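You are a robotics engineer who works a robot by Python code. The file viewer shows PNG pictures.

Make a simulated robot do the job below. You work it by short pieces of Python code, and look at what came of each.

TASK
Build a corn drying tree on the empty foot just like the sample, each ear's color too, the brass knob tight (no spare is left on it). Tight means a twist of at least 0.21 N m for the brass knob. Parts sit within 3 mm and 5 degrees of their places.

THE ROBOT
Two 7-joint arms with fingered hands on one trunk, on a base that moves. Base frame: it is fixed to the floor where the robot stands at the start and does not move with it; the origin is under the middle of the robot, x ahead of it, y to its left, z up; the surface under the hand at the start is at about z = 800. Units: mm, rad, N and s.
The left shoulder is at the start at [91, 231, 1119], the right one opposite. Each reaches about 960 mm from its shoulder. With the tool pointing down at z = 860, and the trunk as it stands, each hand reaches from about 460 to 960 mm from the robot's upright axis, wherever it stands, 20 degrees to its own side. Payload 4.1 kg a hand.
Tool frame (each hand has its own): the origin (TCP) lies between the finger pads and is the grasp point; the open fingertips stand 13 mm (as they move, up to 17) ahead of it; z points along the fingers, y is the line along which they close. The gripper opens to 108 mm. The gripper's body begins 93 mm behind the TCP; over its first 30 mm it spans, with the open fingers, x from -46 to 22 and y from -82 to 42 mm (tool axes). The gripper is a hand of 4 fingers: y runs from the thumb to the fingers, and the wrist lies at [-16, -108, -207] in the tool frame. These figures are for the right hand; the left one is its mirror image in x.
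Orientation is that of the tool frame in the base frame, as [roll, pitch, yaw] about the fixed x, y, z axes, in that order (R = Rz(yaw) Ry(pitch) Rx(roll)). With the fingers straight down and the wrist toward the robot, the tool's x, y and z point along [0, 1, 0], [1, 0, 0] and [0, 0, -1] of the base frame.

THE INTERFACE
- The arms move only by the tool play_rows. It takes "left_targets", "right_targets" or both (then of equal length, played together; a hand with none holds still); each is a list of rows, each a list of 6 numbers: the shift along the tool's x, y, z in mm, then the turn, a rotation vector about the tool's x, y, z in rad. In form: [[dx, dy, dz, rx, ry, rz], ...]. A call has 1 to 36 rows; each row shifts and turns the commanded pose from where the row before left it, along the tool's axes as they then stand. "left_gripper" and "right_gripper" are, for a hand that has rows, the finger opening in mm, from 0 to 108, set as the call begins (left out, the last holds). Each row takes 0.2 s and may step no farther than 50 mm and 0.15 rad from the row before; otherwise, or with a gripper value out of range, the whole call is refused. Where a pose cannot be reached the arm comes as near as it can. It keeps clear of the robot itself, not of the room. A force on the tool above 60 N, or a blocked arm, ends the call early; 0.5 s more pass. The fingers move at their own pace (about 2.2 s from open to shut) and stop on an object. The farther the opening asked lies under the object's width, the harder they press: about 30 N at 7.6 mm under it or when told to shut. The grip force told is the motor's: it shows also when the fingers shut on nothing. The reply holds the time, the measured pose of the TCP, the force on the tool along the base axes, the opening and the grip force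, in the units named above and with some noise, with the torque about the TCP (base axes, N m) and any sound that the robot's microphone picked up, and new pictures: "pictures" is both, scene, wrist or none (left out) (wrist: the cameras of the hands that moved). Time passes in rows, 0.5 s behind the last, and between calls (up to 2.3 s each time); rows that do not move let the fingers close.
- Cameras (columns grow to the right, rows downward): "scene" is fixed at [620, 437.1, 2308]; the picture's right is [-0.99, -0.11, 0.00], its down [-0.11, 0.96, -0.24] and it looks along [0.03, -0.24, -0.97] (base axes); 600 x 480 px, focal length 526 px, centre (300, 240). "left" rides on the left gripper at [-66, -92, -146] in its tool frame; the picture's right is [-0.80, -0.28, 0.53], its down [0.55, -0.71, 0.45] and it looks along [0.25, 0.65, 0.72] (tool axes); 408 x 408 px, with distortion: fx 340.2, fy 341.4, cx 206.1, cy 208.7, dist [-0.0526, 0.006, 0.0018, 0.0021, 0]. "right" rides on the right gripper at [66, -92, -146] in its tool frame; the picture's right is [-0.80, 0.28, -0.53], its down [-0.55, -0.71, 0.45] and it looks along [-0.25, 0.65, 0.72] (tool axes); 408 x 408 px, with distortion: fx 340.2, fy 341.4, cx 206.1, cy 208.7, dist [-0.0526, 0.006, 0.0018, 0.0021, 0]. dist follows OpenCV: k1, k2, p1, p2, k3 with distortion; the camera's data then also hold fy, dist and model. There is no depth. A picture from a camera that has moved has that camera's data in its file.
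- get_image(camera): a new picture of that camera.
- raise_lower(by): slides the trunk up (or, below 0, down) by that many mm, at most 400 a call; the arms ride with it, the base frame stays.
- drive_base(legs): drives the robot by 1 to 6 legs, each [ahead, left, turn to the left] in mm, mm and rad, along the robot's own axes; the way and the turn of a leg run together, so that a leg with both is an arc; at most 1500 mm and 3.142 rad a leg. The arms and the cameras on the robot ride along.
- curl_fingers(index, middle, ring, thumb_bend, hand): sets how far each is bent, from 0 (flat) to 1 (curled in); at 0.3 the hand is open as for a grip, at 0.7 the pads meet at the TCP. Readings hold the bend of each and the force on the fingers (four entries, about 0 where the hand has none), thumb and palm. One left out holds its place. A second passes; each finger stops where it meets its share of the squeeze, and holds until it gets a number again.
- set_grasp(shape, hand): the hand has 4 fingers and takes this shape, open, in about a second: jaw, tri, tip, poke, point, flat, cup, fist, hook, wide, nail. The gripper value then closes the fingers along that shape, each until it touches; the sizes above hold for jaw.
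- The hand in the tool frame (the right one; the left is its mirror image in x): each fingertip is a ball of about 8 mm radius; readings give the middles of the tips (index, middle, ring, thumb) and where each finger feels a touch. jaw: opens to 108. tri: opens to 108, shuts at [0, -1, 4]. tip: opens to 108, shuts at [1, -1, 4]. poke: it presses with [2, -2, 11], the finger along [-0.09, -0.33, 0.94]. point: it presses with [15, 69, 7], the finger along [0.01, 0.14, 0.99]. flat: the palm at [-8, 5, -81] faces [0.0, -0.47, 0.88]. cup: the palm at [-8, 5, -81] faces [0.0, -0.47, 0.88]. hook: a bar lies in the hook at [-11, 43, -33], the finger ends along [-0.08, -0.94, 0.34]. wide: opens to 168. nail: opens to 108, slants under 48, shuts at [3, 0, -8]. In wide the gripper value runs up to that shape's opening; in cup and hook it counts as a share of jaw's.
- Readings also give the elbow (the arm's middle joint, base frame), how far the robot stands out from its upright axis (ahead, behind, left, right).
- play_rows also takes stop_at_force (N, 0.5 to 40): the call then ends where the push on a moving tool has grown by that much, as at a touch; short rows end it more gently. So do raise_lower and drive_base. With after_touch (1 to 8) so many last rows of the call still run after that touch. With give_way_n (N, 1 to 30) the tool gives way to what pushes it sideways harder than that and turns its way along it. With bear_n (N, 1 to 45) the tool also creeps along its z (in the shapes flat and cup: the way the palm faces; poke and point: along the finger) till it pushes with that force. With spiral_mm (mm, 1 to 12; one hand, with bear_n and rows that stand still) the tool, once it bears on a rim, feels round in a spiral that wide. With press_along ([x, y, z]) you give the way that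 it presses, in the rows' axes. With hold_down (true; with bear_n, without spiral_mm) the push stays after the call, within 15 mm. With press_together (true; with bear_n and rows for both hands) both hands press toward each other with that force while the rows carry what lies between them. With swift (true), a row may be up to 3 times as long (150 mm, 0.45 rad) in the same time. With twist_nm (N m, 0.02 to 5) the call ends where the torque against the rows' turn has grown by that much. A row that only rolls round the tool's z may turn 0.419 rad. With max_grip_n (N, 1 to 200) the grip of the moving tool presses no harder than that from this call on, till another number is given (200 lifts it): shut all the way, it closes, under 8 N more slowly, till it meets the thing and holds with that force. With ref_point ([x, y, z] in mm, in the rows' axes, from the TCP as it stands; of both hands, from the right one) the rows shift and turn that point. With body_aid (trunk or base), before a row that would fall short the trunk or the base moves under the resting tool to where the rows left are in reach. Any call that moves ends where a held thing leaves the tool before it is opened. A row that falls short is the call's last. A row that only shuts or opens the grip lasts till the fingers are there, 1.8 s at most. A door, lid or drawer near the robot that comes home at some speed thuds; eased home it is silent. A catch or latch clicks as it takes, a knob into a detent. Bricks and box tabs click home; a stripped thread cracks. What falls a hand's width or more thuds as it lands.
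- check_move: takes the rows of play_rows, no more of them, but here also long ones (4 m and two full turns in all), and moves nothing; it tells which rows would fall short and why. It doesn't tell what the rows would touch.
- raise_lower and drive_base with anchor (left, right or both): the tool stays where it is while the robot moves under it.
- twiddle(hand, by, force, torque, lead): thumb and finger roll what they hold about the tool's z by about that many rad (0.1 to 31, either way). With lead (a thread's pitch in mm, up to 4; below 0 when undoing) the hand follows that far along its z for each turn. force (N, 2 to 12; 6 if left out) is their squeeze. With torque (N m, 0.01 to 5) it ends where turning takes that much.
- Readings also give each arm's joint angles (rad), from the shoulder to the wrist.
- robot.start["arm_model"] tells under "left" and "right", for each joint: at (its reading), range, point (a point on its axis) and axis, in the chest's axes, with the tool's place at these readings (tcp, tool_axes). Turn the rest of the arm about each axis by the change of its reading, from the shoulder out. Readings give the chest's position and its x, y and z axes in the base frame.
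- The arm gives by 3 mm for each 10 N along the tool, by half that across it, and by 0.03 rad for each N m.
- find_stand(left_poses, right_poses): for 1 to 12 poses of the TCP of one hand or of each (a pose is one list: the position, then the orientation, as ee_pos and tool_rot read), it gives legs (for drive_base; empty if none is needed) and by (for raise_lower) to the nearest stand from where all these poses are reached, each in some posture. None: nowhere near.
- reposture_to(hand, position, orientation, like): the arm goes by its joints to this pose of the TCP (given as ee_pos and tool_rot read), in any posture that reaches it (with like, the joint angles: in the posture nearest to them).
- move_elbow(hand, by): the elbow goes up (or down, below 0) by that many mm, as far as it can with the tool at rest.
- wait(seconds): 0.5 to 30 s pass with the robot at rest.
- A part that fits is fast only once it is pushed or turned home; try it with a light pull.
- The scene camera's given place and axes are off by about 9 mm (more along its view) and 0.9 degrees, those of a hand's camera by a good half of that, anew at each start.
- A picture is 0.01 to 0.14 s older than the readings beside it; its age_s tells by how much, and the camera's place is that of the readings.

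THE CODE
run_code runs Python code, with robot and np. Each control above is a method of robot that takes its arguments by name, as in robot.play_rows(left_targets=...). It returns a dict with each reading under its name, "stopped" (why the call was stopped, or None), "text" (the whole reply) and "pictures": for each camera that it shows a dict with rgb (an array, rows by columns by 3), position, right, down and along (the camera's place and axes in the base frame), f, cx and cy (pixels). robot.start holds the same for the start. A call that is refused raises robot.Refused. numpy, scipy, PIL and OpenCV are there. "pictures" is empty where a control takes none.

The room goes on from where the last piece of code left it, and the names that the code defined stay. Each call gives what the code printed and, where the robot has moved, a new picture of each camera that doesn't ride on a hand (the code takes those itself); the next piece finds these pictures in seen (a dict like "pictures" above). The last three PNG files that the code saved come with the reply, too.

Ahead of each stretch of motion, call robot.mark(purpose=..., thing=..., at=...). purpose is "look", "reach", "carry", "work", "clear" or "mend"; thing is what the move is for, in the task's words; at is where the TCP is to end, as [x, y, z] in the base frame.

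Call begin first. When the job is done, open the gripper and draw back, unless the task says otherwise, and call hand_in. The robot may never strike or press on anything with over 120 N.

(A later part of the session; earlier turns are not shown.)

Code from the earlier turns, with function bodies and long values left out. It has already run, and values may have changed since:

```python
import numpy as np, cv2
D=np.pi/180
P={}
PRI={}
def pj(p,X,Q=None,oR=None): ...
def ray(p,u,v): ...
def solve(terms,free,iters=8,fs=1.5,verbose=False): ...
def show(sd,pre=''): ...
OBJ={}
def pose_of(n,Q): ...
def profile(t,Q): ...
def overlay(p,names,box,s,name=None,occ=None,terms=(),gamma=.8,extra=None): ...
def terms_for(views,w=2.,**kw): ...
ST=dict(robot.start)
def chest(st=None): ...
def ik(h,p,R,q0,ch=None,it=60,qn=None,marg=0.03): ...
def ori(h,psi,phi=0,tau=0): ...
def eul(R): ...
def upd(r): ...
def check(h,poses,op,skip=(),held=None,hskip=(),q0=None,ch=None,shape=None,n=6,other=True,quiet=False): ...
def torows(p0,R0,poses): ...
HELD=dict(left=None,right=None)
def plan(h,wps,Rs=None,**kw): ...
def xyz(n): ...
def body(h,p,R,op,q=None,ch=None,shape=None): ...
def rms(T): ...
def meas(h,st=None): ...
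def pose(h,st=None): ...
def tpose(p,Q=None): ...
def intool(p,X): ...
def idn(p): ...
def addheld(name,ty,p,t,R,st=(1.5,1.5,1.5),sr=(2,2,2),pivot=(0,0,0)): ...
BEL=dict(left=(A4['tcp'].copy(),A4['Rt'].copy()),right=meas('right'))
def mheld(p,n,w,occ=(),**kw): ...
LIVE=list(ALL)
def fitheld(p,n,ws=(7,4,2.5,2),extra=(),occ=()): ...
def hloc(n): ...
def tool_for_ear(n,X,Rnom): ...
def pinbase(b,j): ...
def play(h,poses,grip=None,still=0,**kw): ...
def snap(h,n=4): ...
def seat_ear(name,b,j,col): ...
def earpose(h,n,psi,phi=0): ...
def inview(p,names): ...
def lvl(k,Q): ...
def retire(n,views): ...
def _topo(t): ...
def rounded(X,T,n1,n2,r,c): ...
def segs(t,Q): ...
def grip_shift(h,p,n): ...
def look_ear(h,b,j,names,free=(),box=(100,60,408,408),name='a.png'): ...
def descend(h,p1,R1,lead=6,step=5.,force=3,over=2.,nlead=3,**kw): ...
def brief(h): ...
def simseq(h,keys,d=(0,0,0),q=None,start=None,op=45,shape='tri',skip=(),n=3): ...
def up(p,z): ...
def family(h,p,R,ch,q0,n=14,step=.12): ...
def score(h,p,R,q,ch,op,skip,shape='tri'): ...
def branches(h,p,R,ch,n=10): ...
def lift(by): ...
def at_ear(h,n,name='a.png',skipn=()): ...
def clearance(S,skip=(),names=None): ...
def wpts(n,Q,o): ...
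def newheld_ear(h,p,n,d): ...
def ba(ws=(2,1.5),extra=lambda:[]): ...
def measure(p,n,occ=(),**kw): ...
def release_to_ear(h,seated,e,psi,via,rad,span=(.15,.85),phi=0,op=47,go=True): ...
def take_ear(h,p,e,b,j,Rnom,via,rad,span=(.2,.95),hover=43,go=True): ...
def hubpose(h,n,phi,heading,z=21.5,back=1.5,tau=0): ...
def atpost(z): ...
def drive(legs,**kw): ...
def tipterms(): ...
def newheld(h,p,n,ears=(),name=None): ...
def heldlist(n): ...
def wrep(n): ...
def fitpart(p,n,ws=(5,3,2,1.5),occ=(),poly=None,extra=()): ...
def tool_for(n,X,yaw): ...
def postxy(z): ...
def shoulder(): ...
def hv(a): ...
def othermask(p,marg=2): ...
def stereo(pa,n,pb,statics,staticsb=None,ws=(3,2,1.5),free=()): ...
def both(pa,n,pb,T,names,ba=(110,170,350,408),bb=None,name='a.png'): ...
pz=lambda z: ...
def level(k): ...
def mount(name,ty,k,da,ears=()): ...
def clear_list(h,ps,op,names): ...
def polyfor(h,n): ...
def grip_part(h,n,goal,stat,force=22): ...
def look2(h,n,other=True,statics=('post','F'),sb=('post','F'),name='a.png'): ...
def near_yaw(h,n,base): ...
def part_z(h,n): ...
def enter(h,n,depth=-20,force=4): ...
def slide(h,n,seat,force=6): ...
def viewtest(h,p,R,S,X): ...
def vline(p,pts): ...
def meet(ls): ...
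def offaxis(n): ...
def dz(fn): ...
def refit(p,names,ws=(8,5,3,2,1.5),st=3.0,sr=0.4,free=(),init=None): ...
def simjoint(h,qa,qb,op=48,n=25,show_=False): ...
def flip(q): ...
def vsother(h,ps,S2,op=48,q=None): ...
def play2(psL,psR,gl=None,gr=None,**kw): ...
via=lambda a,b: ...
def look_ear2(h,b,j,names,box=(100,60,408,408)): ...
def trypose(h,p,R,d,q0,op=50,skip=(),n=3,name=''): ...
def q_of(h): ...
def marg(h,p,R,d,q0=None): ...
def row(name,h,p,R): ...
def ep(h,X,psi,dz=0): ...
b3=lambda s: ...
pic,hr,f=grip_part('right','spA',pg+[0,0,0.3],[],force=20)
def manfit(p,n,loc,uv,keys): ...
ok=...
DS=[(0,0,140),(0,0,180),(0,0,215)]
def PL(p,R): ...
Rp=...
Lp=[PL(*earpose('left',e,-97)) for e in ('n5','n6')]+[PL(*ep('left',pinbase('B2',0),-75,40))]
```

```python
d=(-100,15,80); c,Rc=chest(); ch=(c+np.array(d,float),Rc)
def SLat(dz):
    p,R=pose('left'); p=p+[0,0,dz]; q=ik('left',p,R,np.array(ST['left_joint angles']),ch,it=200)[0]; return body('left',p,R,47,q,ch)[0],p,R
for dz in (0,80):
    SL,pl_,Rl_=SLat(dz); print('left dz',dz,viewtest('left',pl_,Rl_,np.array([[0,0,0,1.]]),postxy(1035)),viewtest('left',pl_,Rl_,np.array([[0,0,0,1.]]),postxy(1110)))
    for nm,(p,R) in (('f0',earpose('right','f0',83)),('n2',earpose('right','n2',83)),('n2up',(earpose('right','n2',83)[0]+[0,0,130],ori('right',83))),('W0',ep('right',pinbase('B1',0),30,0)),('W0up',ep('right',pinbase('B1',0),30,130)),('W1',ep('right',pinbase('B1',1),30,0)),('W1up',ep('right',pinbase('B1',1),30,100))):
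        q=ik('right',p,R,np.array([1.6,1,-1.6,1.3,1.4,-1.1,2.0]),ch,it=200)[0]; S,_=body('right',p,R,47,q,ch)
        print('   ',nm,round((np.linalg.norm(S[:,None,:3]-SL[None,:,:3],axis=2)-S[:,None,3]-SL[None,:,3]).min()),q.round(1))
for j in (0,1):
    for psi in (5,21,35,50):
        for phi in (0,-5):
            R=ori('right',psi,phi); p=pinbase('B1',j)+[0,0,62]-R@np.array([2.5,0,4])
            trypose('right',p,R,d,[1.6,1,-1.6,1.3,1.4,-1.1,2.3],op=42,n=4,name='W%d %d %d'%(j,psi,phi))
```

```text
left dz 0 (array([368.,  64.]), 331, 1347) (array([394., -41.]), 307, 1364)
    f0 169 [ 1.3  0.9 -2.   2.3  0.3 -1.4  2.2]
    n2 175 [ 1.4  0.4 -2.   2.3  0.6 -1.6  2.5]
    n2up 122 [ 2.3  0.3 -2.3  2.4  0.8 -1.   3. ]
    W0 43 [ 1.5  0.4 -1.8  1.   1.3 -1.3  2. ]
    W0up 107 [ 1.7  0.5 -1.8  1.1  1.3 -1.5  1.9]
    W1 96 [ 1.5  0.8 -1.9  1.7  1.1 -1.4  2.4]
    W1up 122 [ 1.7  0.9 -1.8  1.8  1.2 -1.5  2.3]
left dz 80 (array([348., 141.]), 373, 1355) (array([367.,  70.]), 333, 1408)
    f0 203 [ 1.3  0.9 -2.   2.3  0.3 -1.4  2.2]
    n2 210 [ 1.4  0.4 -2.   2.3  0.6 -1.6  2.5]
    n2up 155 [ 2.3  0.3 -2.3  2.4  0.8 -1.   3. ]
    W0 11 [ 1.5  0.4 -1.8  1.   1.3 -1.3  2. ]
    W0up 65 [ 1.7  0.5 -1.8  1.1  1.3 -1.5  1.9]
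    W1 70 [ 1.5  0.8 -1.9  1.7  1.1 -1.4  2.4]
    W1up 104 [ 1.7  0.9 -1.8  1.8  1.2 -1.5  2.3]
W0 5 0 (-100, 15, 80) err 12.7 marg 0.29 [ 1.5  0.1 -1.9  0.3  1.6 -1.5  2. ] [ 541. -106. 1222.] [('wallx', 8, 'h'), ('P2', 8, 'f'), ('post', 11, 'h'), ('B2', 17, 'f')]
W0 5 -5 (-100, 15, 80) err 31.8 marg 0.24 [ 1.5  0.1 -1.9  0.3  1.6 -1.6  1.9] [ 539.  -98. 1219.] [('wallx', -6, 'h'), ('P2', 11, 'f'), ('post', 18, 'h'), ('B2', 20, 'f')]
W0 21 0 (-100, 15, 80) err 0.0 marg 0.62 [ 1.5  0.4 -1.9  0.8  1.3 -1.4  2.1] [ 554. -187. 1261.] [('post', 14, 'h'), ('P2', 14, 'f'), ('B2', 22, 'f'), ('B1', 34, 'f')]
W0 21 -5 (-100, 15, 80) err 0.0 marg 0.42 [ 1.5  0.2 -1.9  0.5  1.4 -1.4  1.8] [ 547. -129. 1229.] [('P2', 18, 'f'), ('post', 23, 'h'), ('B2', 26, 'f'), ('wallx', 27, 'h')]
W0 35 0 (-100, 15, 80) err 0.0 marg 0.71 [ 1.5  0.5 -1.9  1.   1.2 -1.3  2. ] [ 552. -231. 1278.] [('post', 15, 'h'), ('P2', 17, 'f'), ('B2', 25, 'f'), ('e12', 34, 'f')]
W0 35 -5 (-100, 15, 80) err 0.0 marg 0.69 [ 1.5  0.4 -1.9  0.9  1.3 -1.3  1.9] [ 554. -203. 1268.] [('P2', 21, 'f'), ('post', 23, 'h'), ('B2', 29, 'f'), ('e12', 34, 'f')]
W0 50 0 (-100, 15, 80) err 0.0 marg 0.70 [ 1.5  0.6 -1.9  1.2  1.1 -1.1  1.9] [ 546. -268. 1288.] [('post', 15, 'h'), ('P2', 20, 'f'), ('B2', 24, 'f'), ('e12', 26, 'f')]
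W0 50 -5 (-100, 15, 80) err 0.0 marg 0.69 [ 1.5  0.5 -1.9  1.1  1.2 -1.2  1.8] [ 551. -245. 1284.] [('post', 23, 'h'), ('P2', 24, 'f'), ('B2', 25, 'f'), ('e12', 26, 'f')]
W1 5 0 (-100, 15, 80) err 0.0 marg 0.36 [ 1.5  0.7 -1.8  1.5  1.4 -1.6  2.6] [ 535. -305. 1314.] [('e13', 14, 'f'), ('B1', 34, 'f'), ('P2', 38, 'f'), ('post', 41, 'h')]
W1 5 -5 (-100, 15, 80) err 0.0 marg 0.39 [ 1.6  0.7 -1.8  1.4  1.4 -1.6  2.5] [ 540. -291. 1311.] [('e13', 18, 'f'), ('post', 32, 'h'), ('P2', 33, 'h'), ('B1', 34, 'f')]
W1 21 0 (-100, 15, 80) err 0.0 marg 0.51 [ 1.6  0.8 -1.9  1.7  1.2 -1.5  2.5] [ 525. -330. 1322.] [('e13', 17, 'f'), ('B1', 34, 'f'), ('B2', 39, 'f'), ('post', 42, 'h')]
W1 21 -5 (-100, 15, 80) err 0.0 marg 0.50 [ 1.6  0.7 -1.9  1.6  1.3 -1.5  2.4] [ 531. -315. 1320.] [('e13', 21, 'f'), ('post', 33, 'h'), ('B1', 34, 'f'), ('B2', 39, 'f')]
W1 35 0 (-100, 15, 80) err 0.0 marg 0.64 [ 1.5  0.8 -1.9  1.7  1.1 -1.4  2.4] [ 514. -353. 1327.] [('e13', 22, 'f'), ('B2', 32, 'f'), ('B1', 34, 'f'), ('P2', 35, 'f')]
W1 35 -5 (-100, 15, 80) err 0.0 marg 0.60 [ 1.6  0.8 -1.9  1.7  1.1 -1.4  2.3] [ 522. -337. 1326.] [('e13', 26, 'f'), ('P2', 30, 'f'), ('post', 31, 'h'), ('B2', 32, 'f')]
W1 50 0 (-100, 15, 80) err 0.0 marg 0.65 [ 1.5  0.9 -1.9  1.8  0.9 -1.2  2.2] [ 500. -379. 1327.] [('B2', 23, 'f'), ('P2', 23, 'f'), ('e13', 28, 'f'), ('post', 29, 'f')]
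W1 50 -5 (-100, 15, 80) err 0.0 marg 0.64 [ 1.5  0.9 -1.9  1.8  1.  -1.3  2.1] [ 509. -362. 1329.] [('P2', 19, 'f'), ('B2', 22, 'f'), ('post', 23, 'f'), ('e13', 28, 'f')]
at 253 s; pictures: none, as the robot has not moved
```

```python
p0,R0=pose('right')
robot.mark(purpose='clear',thing='spacer',at=(p0+[0,0,85]).round().tolist())
play('right',[],grip=47,still=1)
r=upd(robot.raise_lower(by=85,anchor='left'))
for h in BEL: BEL[h]=meas(h); brief(h)
print(r['stopped'])
if meas('right')[0][2]>1062 and not r['stopped']:
    robot.mark(purpose='reach',thing='white ear',at=earpose('right','f0',95)[0].round().tolist())
    r=drive([[-100,15,0]],anchor='left')
    print(ST['right_joint angles'],ST['left_joint angles'],ST['chest position'])
    pr=snap('right',6); nr=[x for x in inview(pr,LIVE) if x not in('knob','Sk')]
    T=refit(pr,nr); print(pose('right')[0]-meas('right')[0]); overlay(pr,nr,(0,0,408,408),2,'a.png',terms=T)
```

```text
t=254.3 stop=None right: pos=[ 856.9 -177.2  986.5] rpy=[-175.2  -13.8  105.5] F=[-0.1, 0.1, 0.3] T=[0.06, 0.03, 0.03] open=46.9 grip=0.1 elbow=[529.4, -465.1, 1312.2] chestz=1193.0
   err [0.21 1.74 0.9 ] [ 0.25  0.41 -0.13] mean F [0.29, -0.21, 0.59]
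t=256.2 stop=None left: pos=[ 779.4   34.5 1014. ] rpy=[179.6  28.4  74.4] F=[0.6, 0.0, -0.1] T=[0.02, -0.02, 0.04] open=47.0 grip=0.2 elbow=[588.1, 481.2, 1253.9] chestz=1278.3
t=256.2 stop=None right: pos=[ 856.5 -178.  1069.7] rpy=[-175.2  -13.8  105.5] F=[0.0, 0.2, -0.5] T=[-0.01, 0.0, 0.0] open=47.1 grip=0.0 elbow=[530.9, -465.3, 1396.1] chestz=1278.3
None
t=259.0 stop=None left: pos=[ 776.7   34.9 1015. ] rpy=[179.7  28.4  74.4] F=[-0.5, -0.5, 0.1] T=[-0.01, 0.0, -0.04] open=47.0 grip=0.0 elbow=[511.5, 446.5, 1239.3] chestz=1278.9
t=259.0 stop=None right: pos=[ 756.8 -162.6 1069.5] rpy=[-175.2  -13.8  105.5] F=[0.2, -0.4, -0.2] T=[-0.02, 0.01, 0.02] open=47.1 grip=0.0 elbow=[426.8, -449.6, 1398.8] chestz=1278.9
[75.0, 50.6, 0.006] [775.0, 289.0, 466.0, 585.0] None
[1.658, 1.216, -1.838, 1.934, 1.367, -0.562, 1.004] [1.262, 0.74, -1.26, 1.379, -1.744, 0.654, -2.342] [83.7, 50.3, 1278.9]
i86: tx=-0.16(0.18) ty=-1.31(0.30) tz=-0.09(0.23) rx=-0.05(0.08) ry=-0.16(0.06) rz=-0.07(0.05)
rms 0.57 352
[-0.39 -1.53  0.14]
at 259 s; pictures: scene, a.png
```

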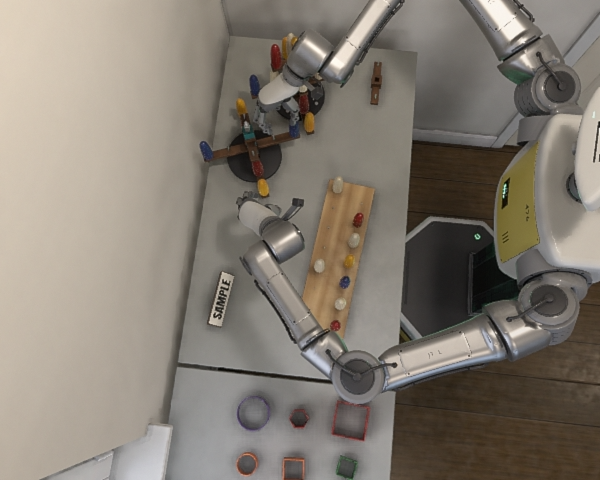

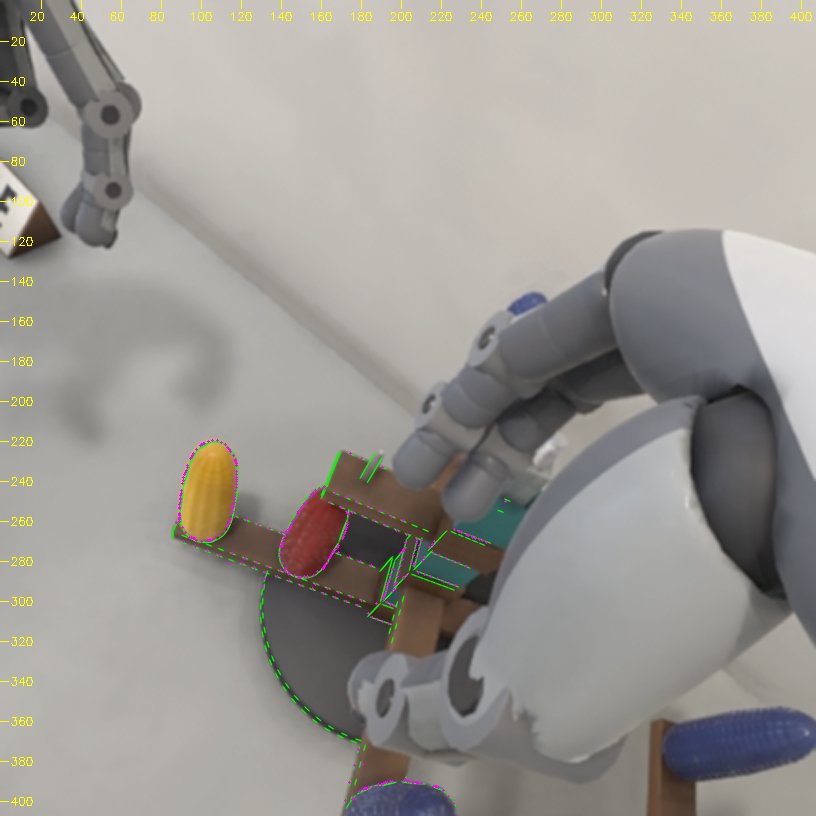

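```python
def reach_ear(h,e,psi,phi,wps,rad,span,skip=(),op=47,release=None,minc=12):
    pg,Rg=earpose(h,e,psi,phi); p0,R0=pose(h); W_=wps(p0,pg)
    ps=plan(h,W_+[pg],Rg,rad=rad,span=span)
    sk=(e,)+tuple(skip)
    q,w,me=check(h,ps,op,skip=sk,n=7); clear_list(h,ps,op,list(sk))
    cm=robot.check_move(**{h+'_targets':torows(p0,R0,ps)[:36]})['text']; print('   ',cm[:200].replace('\n',' | '))
    if w[0][1][0]<minc or me>1: print('NOT MOVED'); return None
    if release:
        robot.mark(purpose='clear',thing=release,at=np.round(W_[0]).tolist()); play(h,[],grip=op-3,still=1)
    robot.mark(purpose='reach',thing=OBJ[e]['col']+' ear',at=pg.round().tolist())
    play(h,ps,grip=op if release else None); print(ST[h+'_joint angles'])
    p=snap(h,5); names=[x for x in inview(p,LIVE) if x not in('knob','Sk')]
    T=refit(p,names,st=2); print('ear in tool',intool(p,xyz(e)),intool(p,xyz(e)+[0,0,62]),'bel-meas',pose(h)[0]-meas(h)[0])
    overlay(p,names,(0,0,408,408),2,'a.png',terms=T); return p
pic=reach_ear('right','f0',98,-3,lambda a,b:[up(b,1020)],90,(0,0.7))
```

```text
12 rows, ikerr 0.1, q_end [ 1.2  1.  -2.   2.3  0.2 -1.2  1.9], elbow [ 471. -418. 1242.] | RK:53@11fing, post:55@0fing, table:67@11fing, n1:88@11fing, B2:95@0fing, wally:128@3arm, e13:129@11hand
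    f0 [211, 198, 178, 153, 128, 103, 75, 46, 21, 12, 10, 10]
    every row is in reach | right fingertips at the last pose, as now bent (base frame): [[615.0, -79.0, 877.0], [618.0, -97.0, 878.0], [581.0, -116.0, 943.0], [555.0, -99.0, 879.0]]
t=261.8 stop=None right: pos=[586.2 -91.6 882.7] rpy=[180.    3.   98.1] F=[-0.5, -0.3, 0.0] T=[-0.02, -0.02, -0.01] open=47.1 grip=0.0 elbow=[468.2, -417.7, 1233.5] chestz=1278.3
   err [-1.49  1.68  2.21] [-0.03 -0.04  0.09] mean F None
[1.218, 0.948, -1.95, 2.292, 0.206, -1.25, 1.925]
i87: tx=0.18(0.11) ty=-0.68(0.08) tz=-1.15(0.21) rx=-0.07(0.05) ry=-0.09(0.04) rz=0.04(0.02)
rms 0.64 441
ear in tool [ 4.78  1.36 65.26] [1.45 1.42 3.35] bel-meas [ 0.98 -1.73 -2.86]
at 262 s; pictures: scene, a.png
```

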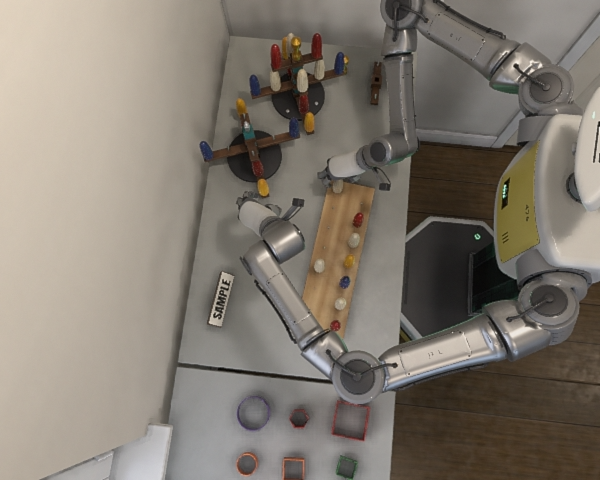

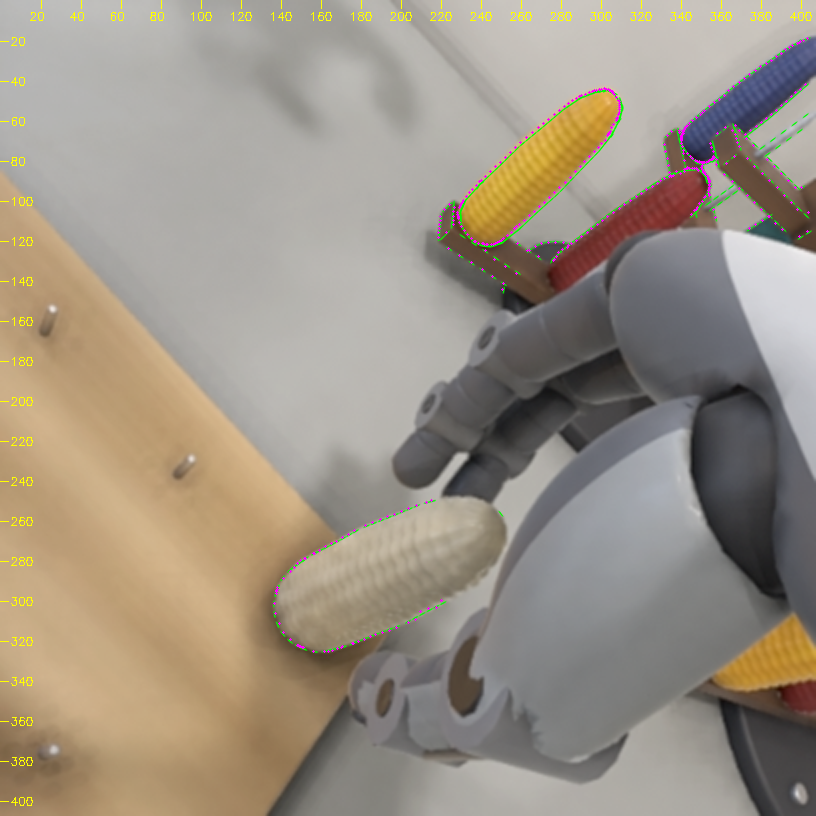

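```python
Rn=ori('right',42,-3)
via=lambda a,b:[up(a,1040),np.array([760,-135,1095.]),np.array([880,-115,1100.]),up(b,1075)]
take_ear('right',pic,'f0','B1',0,Rn,via,[90,60,40,35],span=(0.25,0.85),go=False)
via2=lambda a,b:[up(a,1060),np.array([800,-160,1130.]),up(b,1130)]
take_ear('right',pic,'f0','B1',0,Rn,via2,[120,60,45],span=(0.25,0.85),go=False)
```

```text
18 rows, ikerr 0.0, q_end [ 1.5  0.5 -1.8  1.1  1.2 -1.3  1.9], elbow [ 550. -244. 1298.] | held/B1:11@17, post:31@17fing, held/table:32@0, held/e12:33@17, P2:36@17fing, held/B2:36@16
NOT MOVED
19 rows, ikerr 0.0, q_end [ 1.5  0.5 -1.8  1.1  1.2 -1.3  1.9], elbow [ 550. -243. 1300.] | held/B1:11@18, post:31@18fing, held/table:31@0, held/e12:33@18, held/post:33@11, P2:36@18fing
NOT MOVED
at 262 s; pictures: none, as the robot has not moved
```

```python
n=take_ear('right',pic,'f0','B1',0,Rn,via2,[120,60,45],span=(0.25,0.85),hover=45)
if n: pic=look_ear2('right','B1',0,['B0','B1','B2','P2','F','post','e12','e03','e01'],box=(60,40,408,408))
```

```text
19 rows, ikerr 0.0, q_end [ 1.5  0.5 -1.8  1.1  1.2 -1.3  1.9], elbow [ 550. -243. 1302.] | held/B1:13@18, held/table:31@0, post:32@18fing, held/e12:33@18, held/post:34@11, P2:36@18fing
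t=264.9 stop=None right: pos=[586.9 -92.8 881.3] rpy=[180.    3.   98.1] F=[0.3, 0.6, -0.9] T=[-0.04, -0.01, 0.03] open=19.2 grip=12.1 elbow=[468.2, -417.7, 1233.5] chestz=1278.3
   err [-0.8   0.51  1.45] [ 0.05  0.03 -0.05] mean F [0.09, -0.1, 0.12]
t=270.1 stop=None right: pos=[ 912.8 -153.3  999.3] rpy=[178.9   3.6  41.9] F=[-0.6, -0.6, -1.0] T=[0.0, 0.01, 0.02] open=18.4 grip=11.4 elbow=[545.9, -250.2, 1302.7] chestz=1276.7
   err [-0.5   2.27  0.74] [-0.08  0.28 -0.06] mean F None
   tips [[8.1, 14.8, 3.7], [-8.8, 14.7, 3.5], [-26.7, -4.5, -70.7], [-1.0, -19.1, 3.4]] ff [6.1, 6.2, 0.0, 0.0, 10.6, 0.0] {'right_touch': [[7.0, 10.3, 5.5], [-7.2, 11.6, 4.4], None, [-0.9, -12.5, 2.7]]}
i88: tx=-1.71(0.07) ty=-3.17(0.09) tz=0.19(0.12) rx=0.08(0.04) ry=0.28(0.04) rz=0.17(0.04)
rms 0.55 274
in hand [ 4.92 -1.38 65.48] tilt [-0.09  3.2   0.  ] rms 0.26 67 | ear bottom - pin base [-3.82 -2.02 44.8 ] tilt [-0.41  1.  ] bel-meas [-1.58 -4.48 -0.72]
at 270 s; pictures: scene, a.png
```

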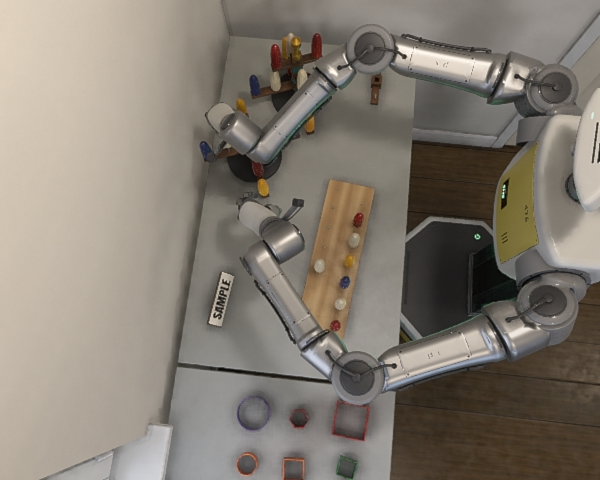

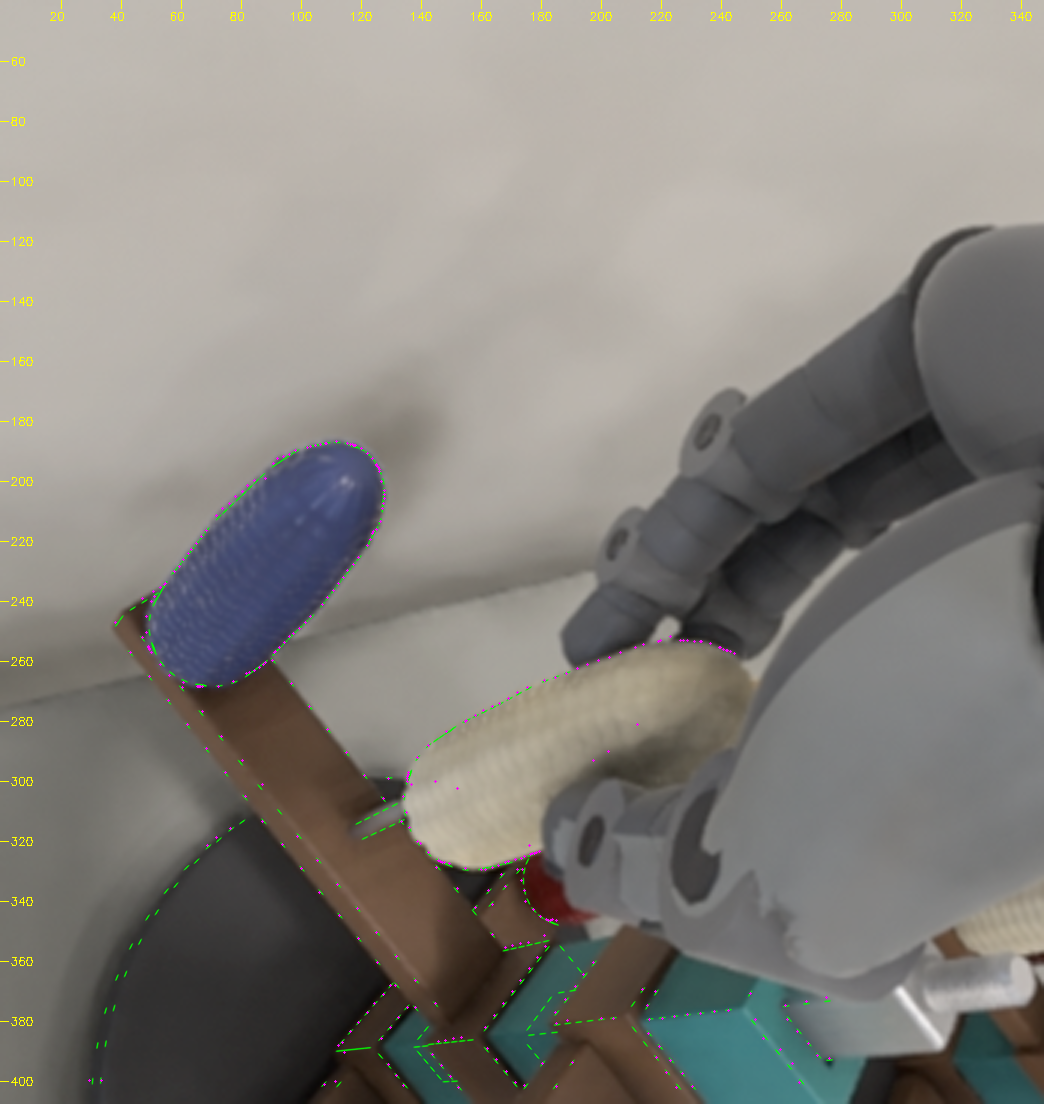

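```python
def cross_ear(h,pa,names_a,names_b,b,j):
    o='left' if h=='right' else 'right'; n='h'+h[0]
    pb=snap(o,8); pb['occ']=LIVE+[n]; othermask(pb)
    Tb=refit(pb,names_b,st=2)
    fk_=[k for k in P if k.startswith(n+'.') and k.split('.')[1] in('x','y','z','ax','ay')]
    for w_ in (3,2,1.5):
        T=terms_for([(pa,names_a),(pb,names_b)],w_)+[mheld(pa,n,w_),measure(pb,n,occ=LIVE,w=w_)]
        sd=solve(T,idn(pa)+idn(pb)+fk_,iters=5)
    BEL[h]=tpose(pa)
    print('stereo: ear bottom - pin base',xyz(n)-pinbase(b,j),'tilt',pose_of(n,P)[1][:2,2]/D,'in hand',hloc(n)[0],'n',len(T[-1].q),'rms %.2f'%rms(T[-1:]),'bel-meas',pose(h)[0]-meas(h)[0])
    c=pj(pb,pinbase(b,j)+[0,0,50])[0]; x0=int(np.clip(c[0]-70,0,268)); y0=int(np.clip(c[1]-80,0,248))
    overlay(pb,names_b+[n],(x0,y0,x0+140,y0+160),6,'b.png',terms=T[len(names_a):len(names_a)+len(names_b)]+T[-1:]); return pb
NA=['B0','B1','B2','P2','F','post','e12','e03','e01']; NB=['B0','B1','B2','P2','F','post','e12','e02','e00']
pb=cross_ear('right',pic,NA,NB,'B1',0)
```

```text
i89: tx=-0.08(0.14) ty=-0.86(0.15) tz=0.33(0.21) rx=0.07(0.05) ry=-0.01(0.03) rz=-0.04(0.03)
rms 0.54 596
stereo: ear bottom - pin base [-3.89 -2.58 43.63] tilt [-0.23  0.71] in hand [ 4.64 -1.11 66.46] n 69 rms 0.30 bel-meas [-1.55 -4.58 -0.93]
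at 270 s; pictures: b.png
```

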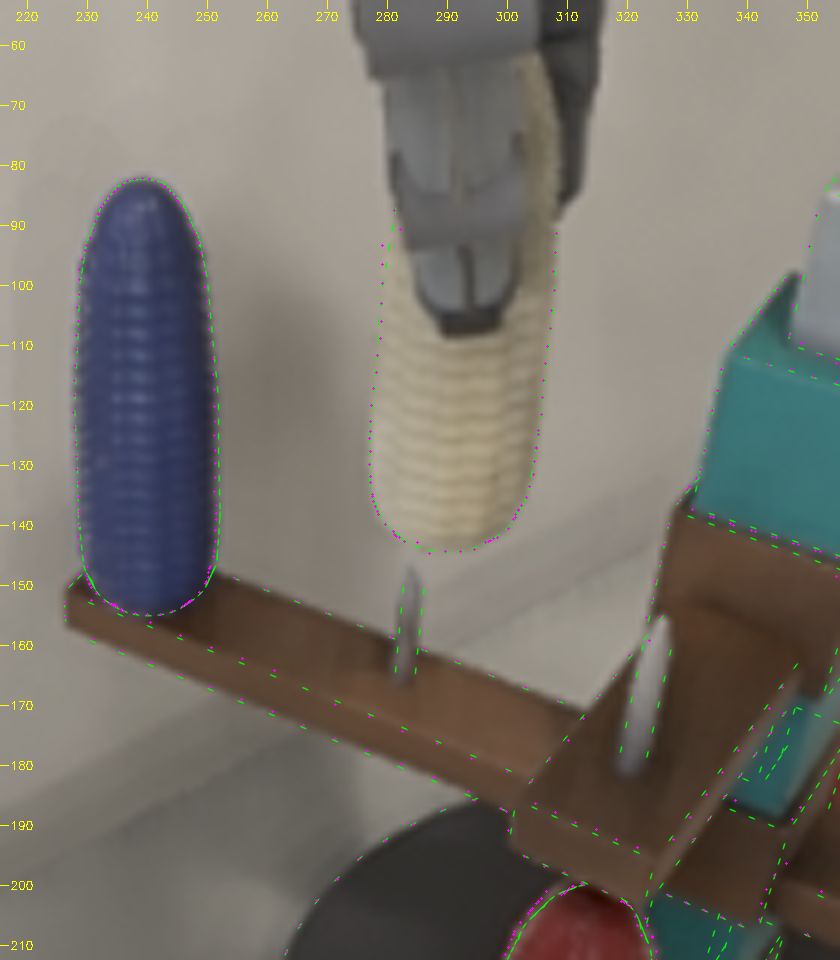

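```python
p1,R1=tool_for_ear('hr',pinbase('B1',0),Rn)
r=descend('right',p1,R1,lead=8)
BEL['right']=(meas('right')[0]+np.array([-1.5,-4.5,-1.5]),BEL['right'][1])
pic=look_ear2('right','B1',0,NA,box=(60,40,408,408)); pb=cross_ear('right',pic,NA,NB,'B1',0)
```

```text
t=272.8 stop=None right: pos=[ 917.8 -152.5  954.2] rpy=[179.3   3.4  41.9] F=[-0.6, 0.2, 1.9] T=[-0.04, -0.02, 0.01] open=18.4 grip=12.2 elbow=[551.0, -233.0, 1270.8] chestz=1280.3
   err [2.39 3.62 1.47] [-0.42 -0.19 -0.08] mean F None
   above seat by -2.0
i90: tx=-0.37(0.07) ty=0.78(0.12) tz=1.27(0.13) rx=-0.01(0.07) ry=-0.25(0.06) rz=-0.36(0.07)
rms 0.55 204
in hand [ 4.32 -1.5  65.5 ] tilt [0.06 2.72 0.  ] rms 0.33 71 | ear bottom - pin base [0.73 0.88 0.7 ] tilt [0.02 0.64] bel-meas [-1.57 -2.72  0.27]
i91: tx=-0.35(0.16) ty=0.24(0.16) tz=0.53(0.22) rx=0.04(0.05) ry=-0.18(0.04) rz=-0.14(0.03)
rms 0.60 546
stereo: ear bottom - pin base [0.7  0.58 0.1 ] tilt [0.09 0.42] in hand [ 4.19 -1.34 65.98] n 67 rms 0.28 bel-meas [-1.54 -2.82  0.13]
at 273 s; pictures: scene, a.png, b.png
```

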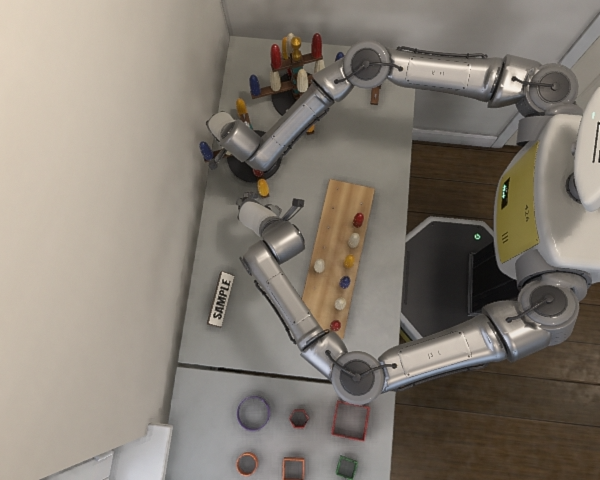

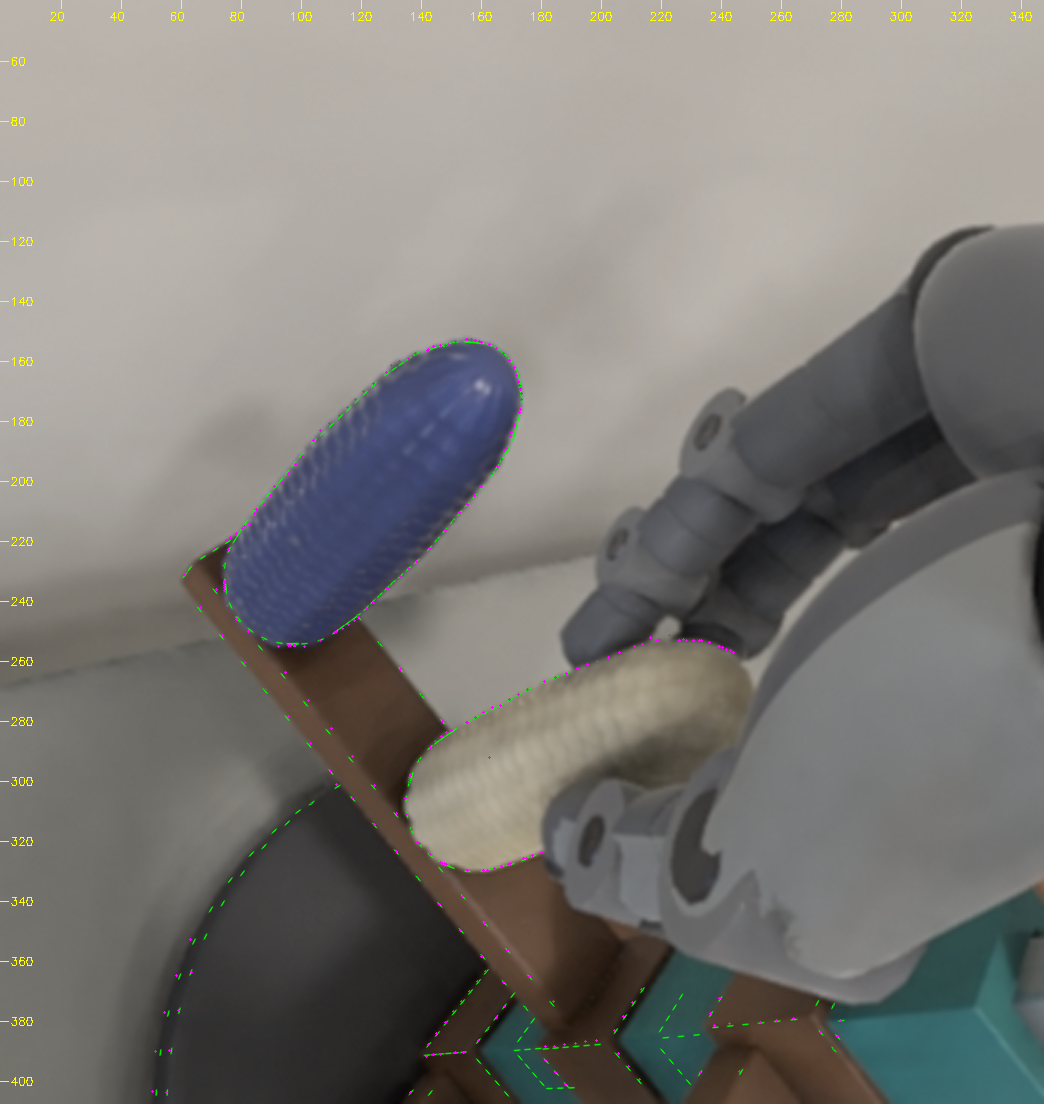

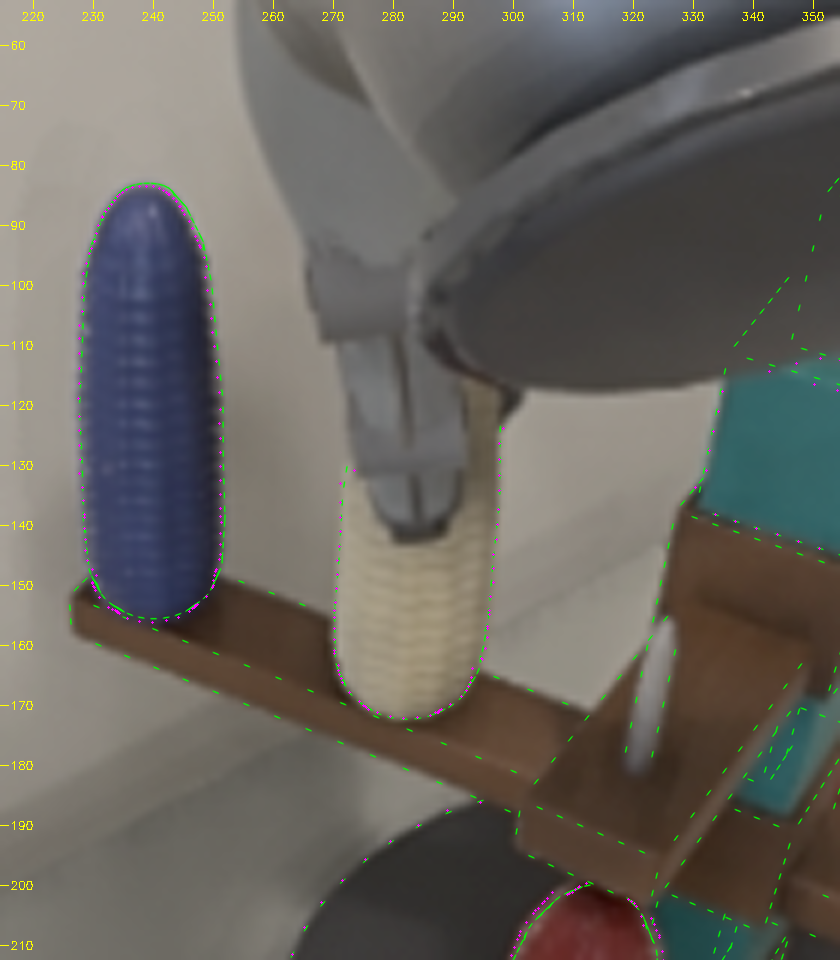

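```python
seat_ear('e10','B1',0,'white')
pic=reach_ear('right','n2',98,0,lambda a,b:[up(a,1095),np.array([680,-120,1090.]),up(b,1010)],[55,90,70],(0.2,0.7),skip=('e10',),release='white ear')
```

```text
22 rows, ikerr 0.1, q_end [ 1.5  0.4 -2.1  2.3  0.4 -1.4  2.4], elbow [ 555. -213. 1276.] | n1:23@21fing, P2:24@0fing, post:26@0hand, e12:29@0fing, wallx:31@0fing, B2:32@0fing, n3:32@21fing
    n2 [385, 395, 410, 423, 426, 401, 369, 339, 313, 289, 263, 235, 204, 173, 143, 116, 88, 55, 25, 13, 10, 10]
    e10 [10, 12, 25, 56, 86, 100, 111, 131, 154, 177, 202, 226, 252, 279, 309, 340, 365, 377, 377, 376, 376, 376]
    every row is in reach | right fingertips at the last pose, as now bent (base frame): [[541.0, 81.0, 876.0], [544.0, 63.0, 876.0], [527.0, 43.0, 951.0], [509.0, 66.0, 877.0]]
t=274.4 stop=None right: pos=[ 917.7 -152.9  953.9] rpy=[179.9   3.2  41.9] F=[0.4, 0.0, 0.0] T=[0.0, -0.03, 0.0] open=44.6 grip=0.0 elbow=[546.7, -237.3, 1271.7] chestz=1280.2
   err [ 1.44  2.42 -0.43] [0.21 0.25 0.29] mean F [-0.06, -0.12, 0.61]
t=279.8 stop=None right: pos=[525.9  69.2 881.5] rpy=[180.   -0.1  98.3] F=[-0.1, 0.5, -0.6] T=[-0.02, 0.0, 0.0] open=47.2 grip=0.2 elbow=[536.0, -249.0, 1219.2] chestz=1281.4
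   err [-1.88  0.24  1.08] [ 0.12 -0.02  0.26] mean F None
[1.356, 0.485, -1.995, 2.26, 0.363, -1.496, 2.239]
i92: tx=0.68(0.04) ty=0.14(0.03) tz=-0.42(0.07) rx=-0.10(0.04) ry=-0.14(0.04) rz=0.11(0.03)
rms 0.45 397
ear in tool [ 1.62  0.57 65.75] [1.49 0.72 3.75] bel-meas [ 2.05 -0.2  -1.33]
at 280 s; pictures: scene, a.png
```

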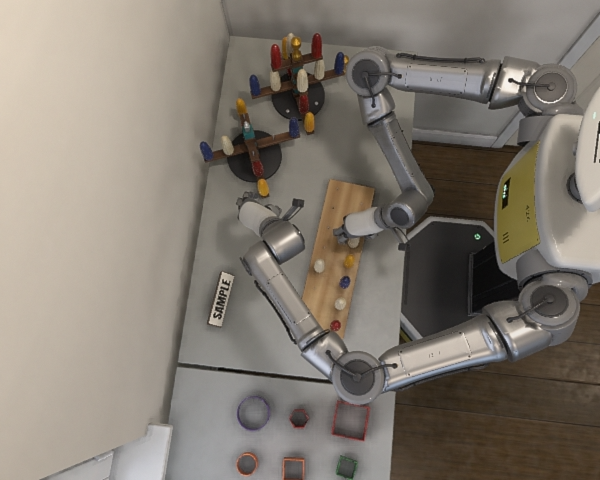

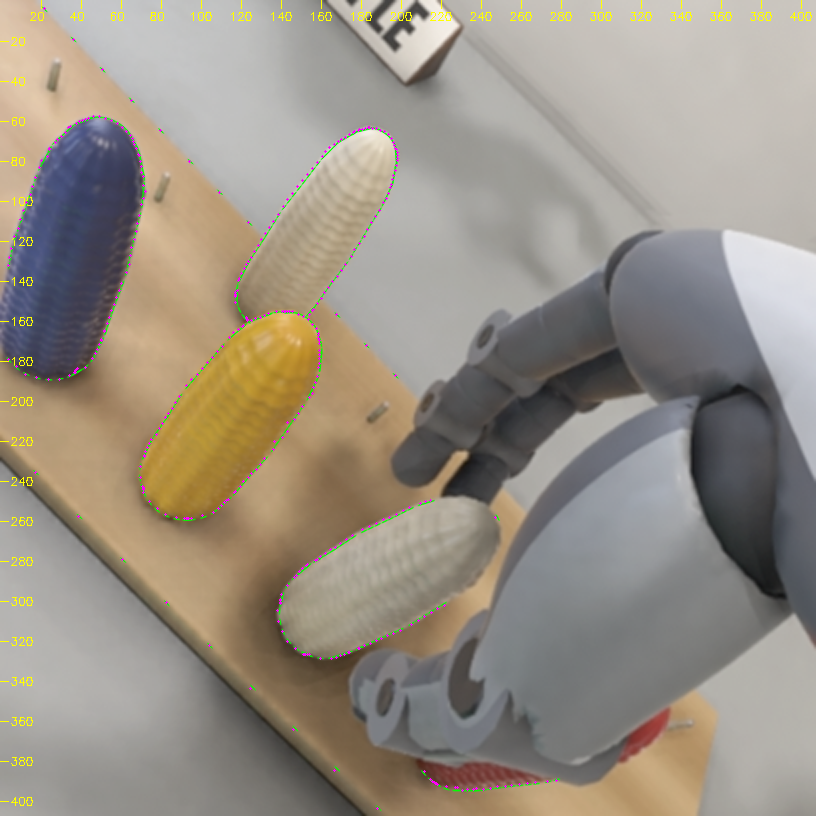

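```python
Rn=ori('right',38,0)
via=lambda a,b:[up(a,1020),np.array([700,-110,1075.]),up(b,1085)]
n=take_ear('right',pic,'n2','B1',1,Rn,via,[70,90,45],span=(0.25,0.85),hover=45)
NA=['B0','B1','B2','P2','P1','F','post','e10','e03','e01']; NB=['B0','B1','B2','P2','F','post','e12','e10','e02','e00']
if n: pic=look_ear2('right','B1',1,NA,box=(60,40,408,408))
```

```text
19 rows, ikerr 0.0, q_end [ 1.5  0.9 -1.8  1.8  1.  -1.5  2.3], elbow [ 505. -372. 1332.] | held/B1:13@18, held/table:31@0, held/n3:32@0, n3:32@0fing, n1:33@0fing, held/n1:33@0
t=282.7 stop=None right: pos=[527.3  69.6 881.6] rpy=[180.   -0.1  98.3] F=[1.3, 0.2, -0.2] T=[-0.03, -0.04, 0.0] open=18.0 grip=11.5 elbow=[538.9, -251.6, 1220.3] chestz=1281.4
   err [-0.47  0.64  1.43] [0.21 0.14 0.03] mean F [0.29, 0.16, 0.43]
t=288.0 stop=None right: pos=[ 785.9 -204.7  997.2] rpy=[178.5   0.2  38.1] F=[-0.7, 0.5, -0.2] T=[0.01, 0.01, 0.01] open=18.0 grip=11.9 elbow=[500.9, -374.8, 1330.9] chestz=1279.0
   err [-0.41 -0.26 -1.65] [-0.05 -0.14  0.11] mean F None
   tips [[10.8, 13.3, 4.1], [-10.7, 12.9, 4.2], [-27.0, -3.4, -71.1], [-2.1, -20.4, 2.8]] ff [5.5, 5.0, 0.1, 0.0, 10.2, 0.1] {'right_touch': [[7.2, 9.2, 5.3], [-7.1, 8.9, 5.3], None, [-0.9, -13.6, 2.9]]}
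i93: tx=0.44(0.07) ty=-2.70(0.09) tz=-2.96(0.13) rx=0.01(0.03) ry=0.24(0.03) rz=-0.09(0.03)
rms 0.67 378
in hand [ 2.53 -3.12 65.36] tilt [2.96 3.25 0.  ] rms 0.56 64 | ear bottom - pin base [-1.62 -0.79 41.47] tilt [-1.14 -3.09] bel-meas [ 0.59 -2.56 -2.18]
at 288 s; pictures: scene, a.png
```

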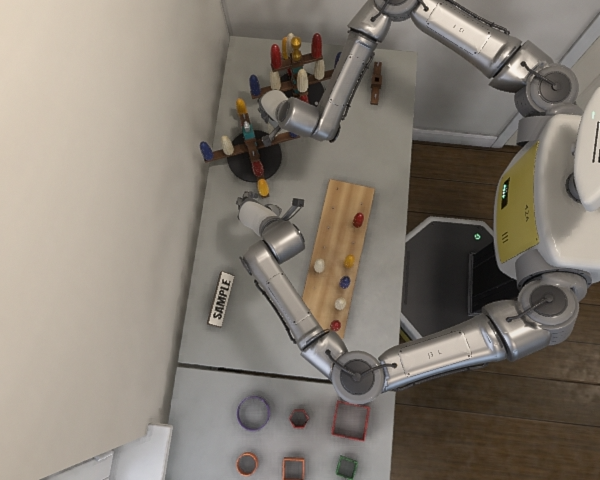

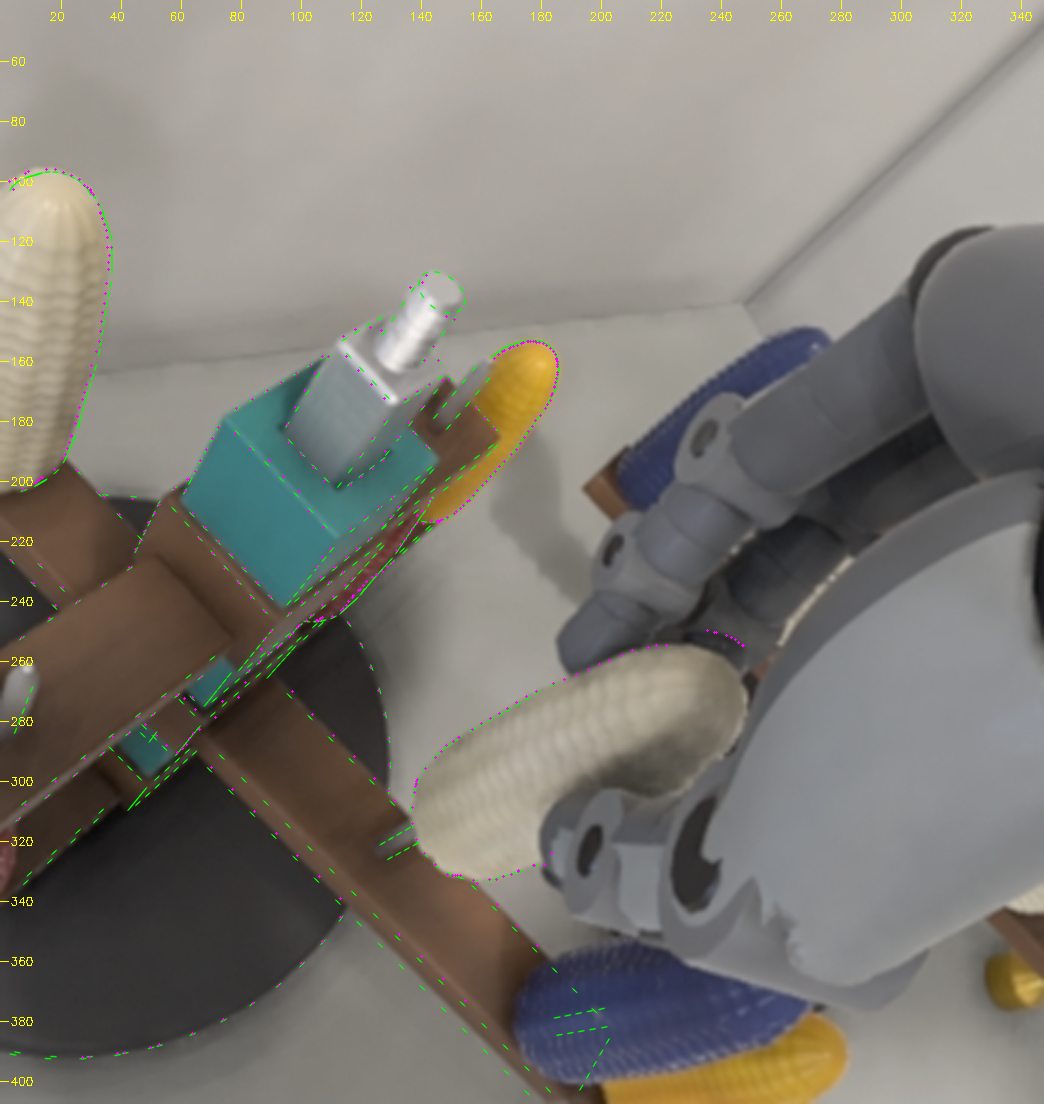

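```python
print({k:round(P[k],2) for k in P if k.startswith('hr.')})
P['hr.ax']=0; P['hr.ay']=0; P['hr.x']=-0.5; P['hr.y']=-2.0
for k in ('hr.x','hr.y'): PRI[k]=(PRI[k][0],1.5)
f,sd=fitheld(pic,'hr',ws=(2.5,2,1.5)); t,Ro=hloc('hr'); show(sd)
print('in hand',t,'tilt',np.cross([0,0,-1.],Ro[:,2])/D,'rms %.2f'%rms([f]),len(f.q),'| ear bottom - pin base',xyz('hr')-pinbase('B1',1),'tilt',pose_of('hr',P)[1][:2,2]/D)
overlay(pic,['hr','B1'],(110,220,280,350),6,'a.png',terms=[f])
```

```text
{'hr.x': np.float64(-0.36), 'hr.y': np.float64(-3.27), 'hr.z': np.float64(0.2), 'hr.ax': np.float64(2.68), 'hr.ay': np.float64(2.02), 'hr.az': np.float64(-0.0), 'hr.dr': np.float64(0.15)}
hr: x=-0.16(0.25) y=-3.42(0.18) z=0.07(0.30) ax=2.79(0.17) ay=2.13(0.18) az=0.00(1.00) dr=0.18(0.07)
in hand [ 2.49 -3.04 65.49] tilt [3.05 3.37 0.  ] rms 0.45 62 | ear bottom - pin base [-1.61 -0.88 41.35] tilt [-1.18 -3.23]
at 288 s; pictures: a.png
```

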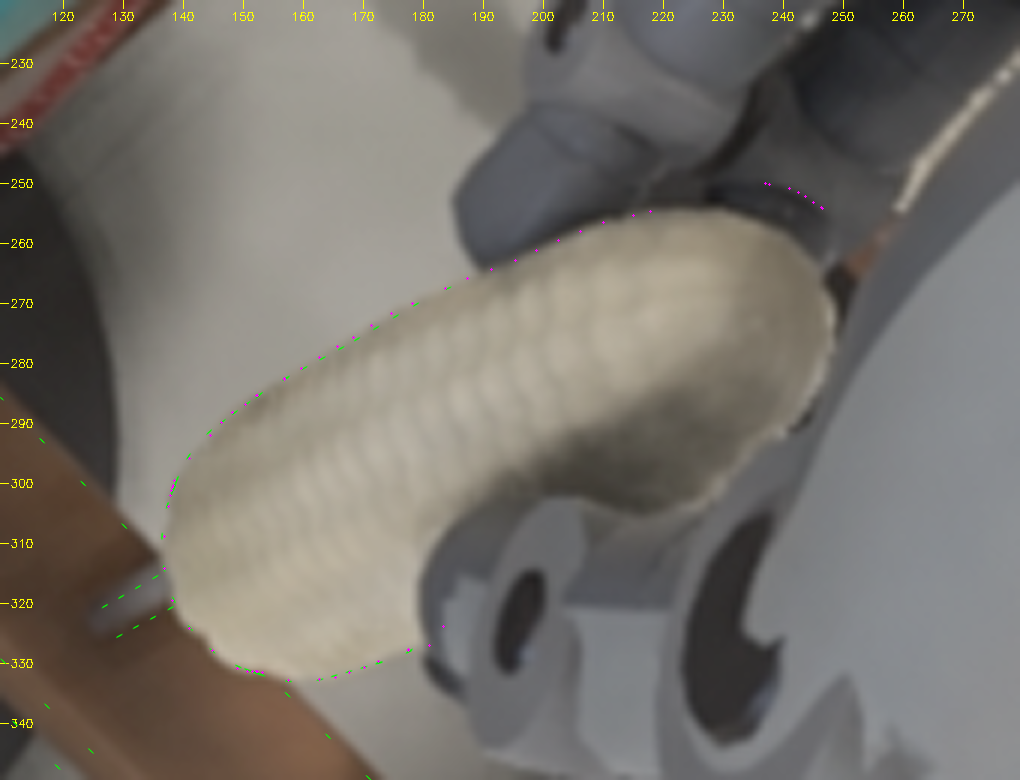

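```python
prof=np.array(profile('ear',P)); print(prof.shape, prof.round(1).tolist() if prof.size<60 else prof[::4].round(1).tolist())
dz(addheld); dz(fitheld); dz(mheld); dz(ray)
```

```text
(2, 12) [[0.0, 2.9, 7.6, 19.0, 33.3, 47.5, 61.8, 74.2, 82.7, 89.4, 93.2, 95.1], [10.4, 12.8, 14.4, 15.0, 14.6, 14.5, 13.2, 12.3, 10.7, 8.0, 5.3, 1.8]]
Traceback (most recent call last):
  File "code138", line 2, in <module>
    dz(addheld); dz(fitheld); dz(mheld); dz(ray)
    ~~^^^^^^^^^
TypeError: 'int' object is not callable
at 288 s; pictures: none, as the robot has not moved
```

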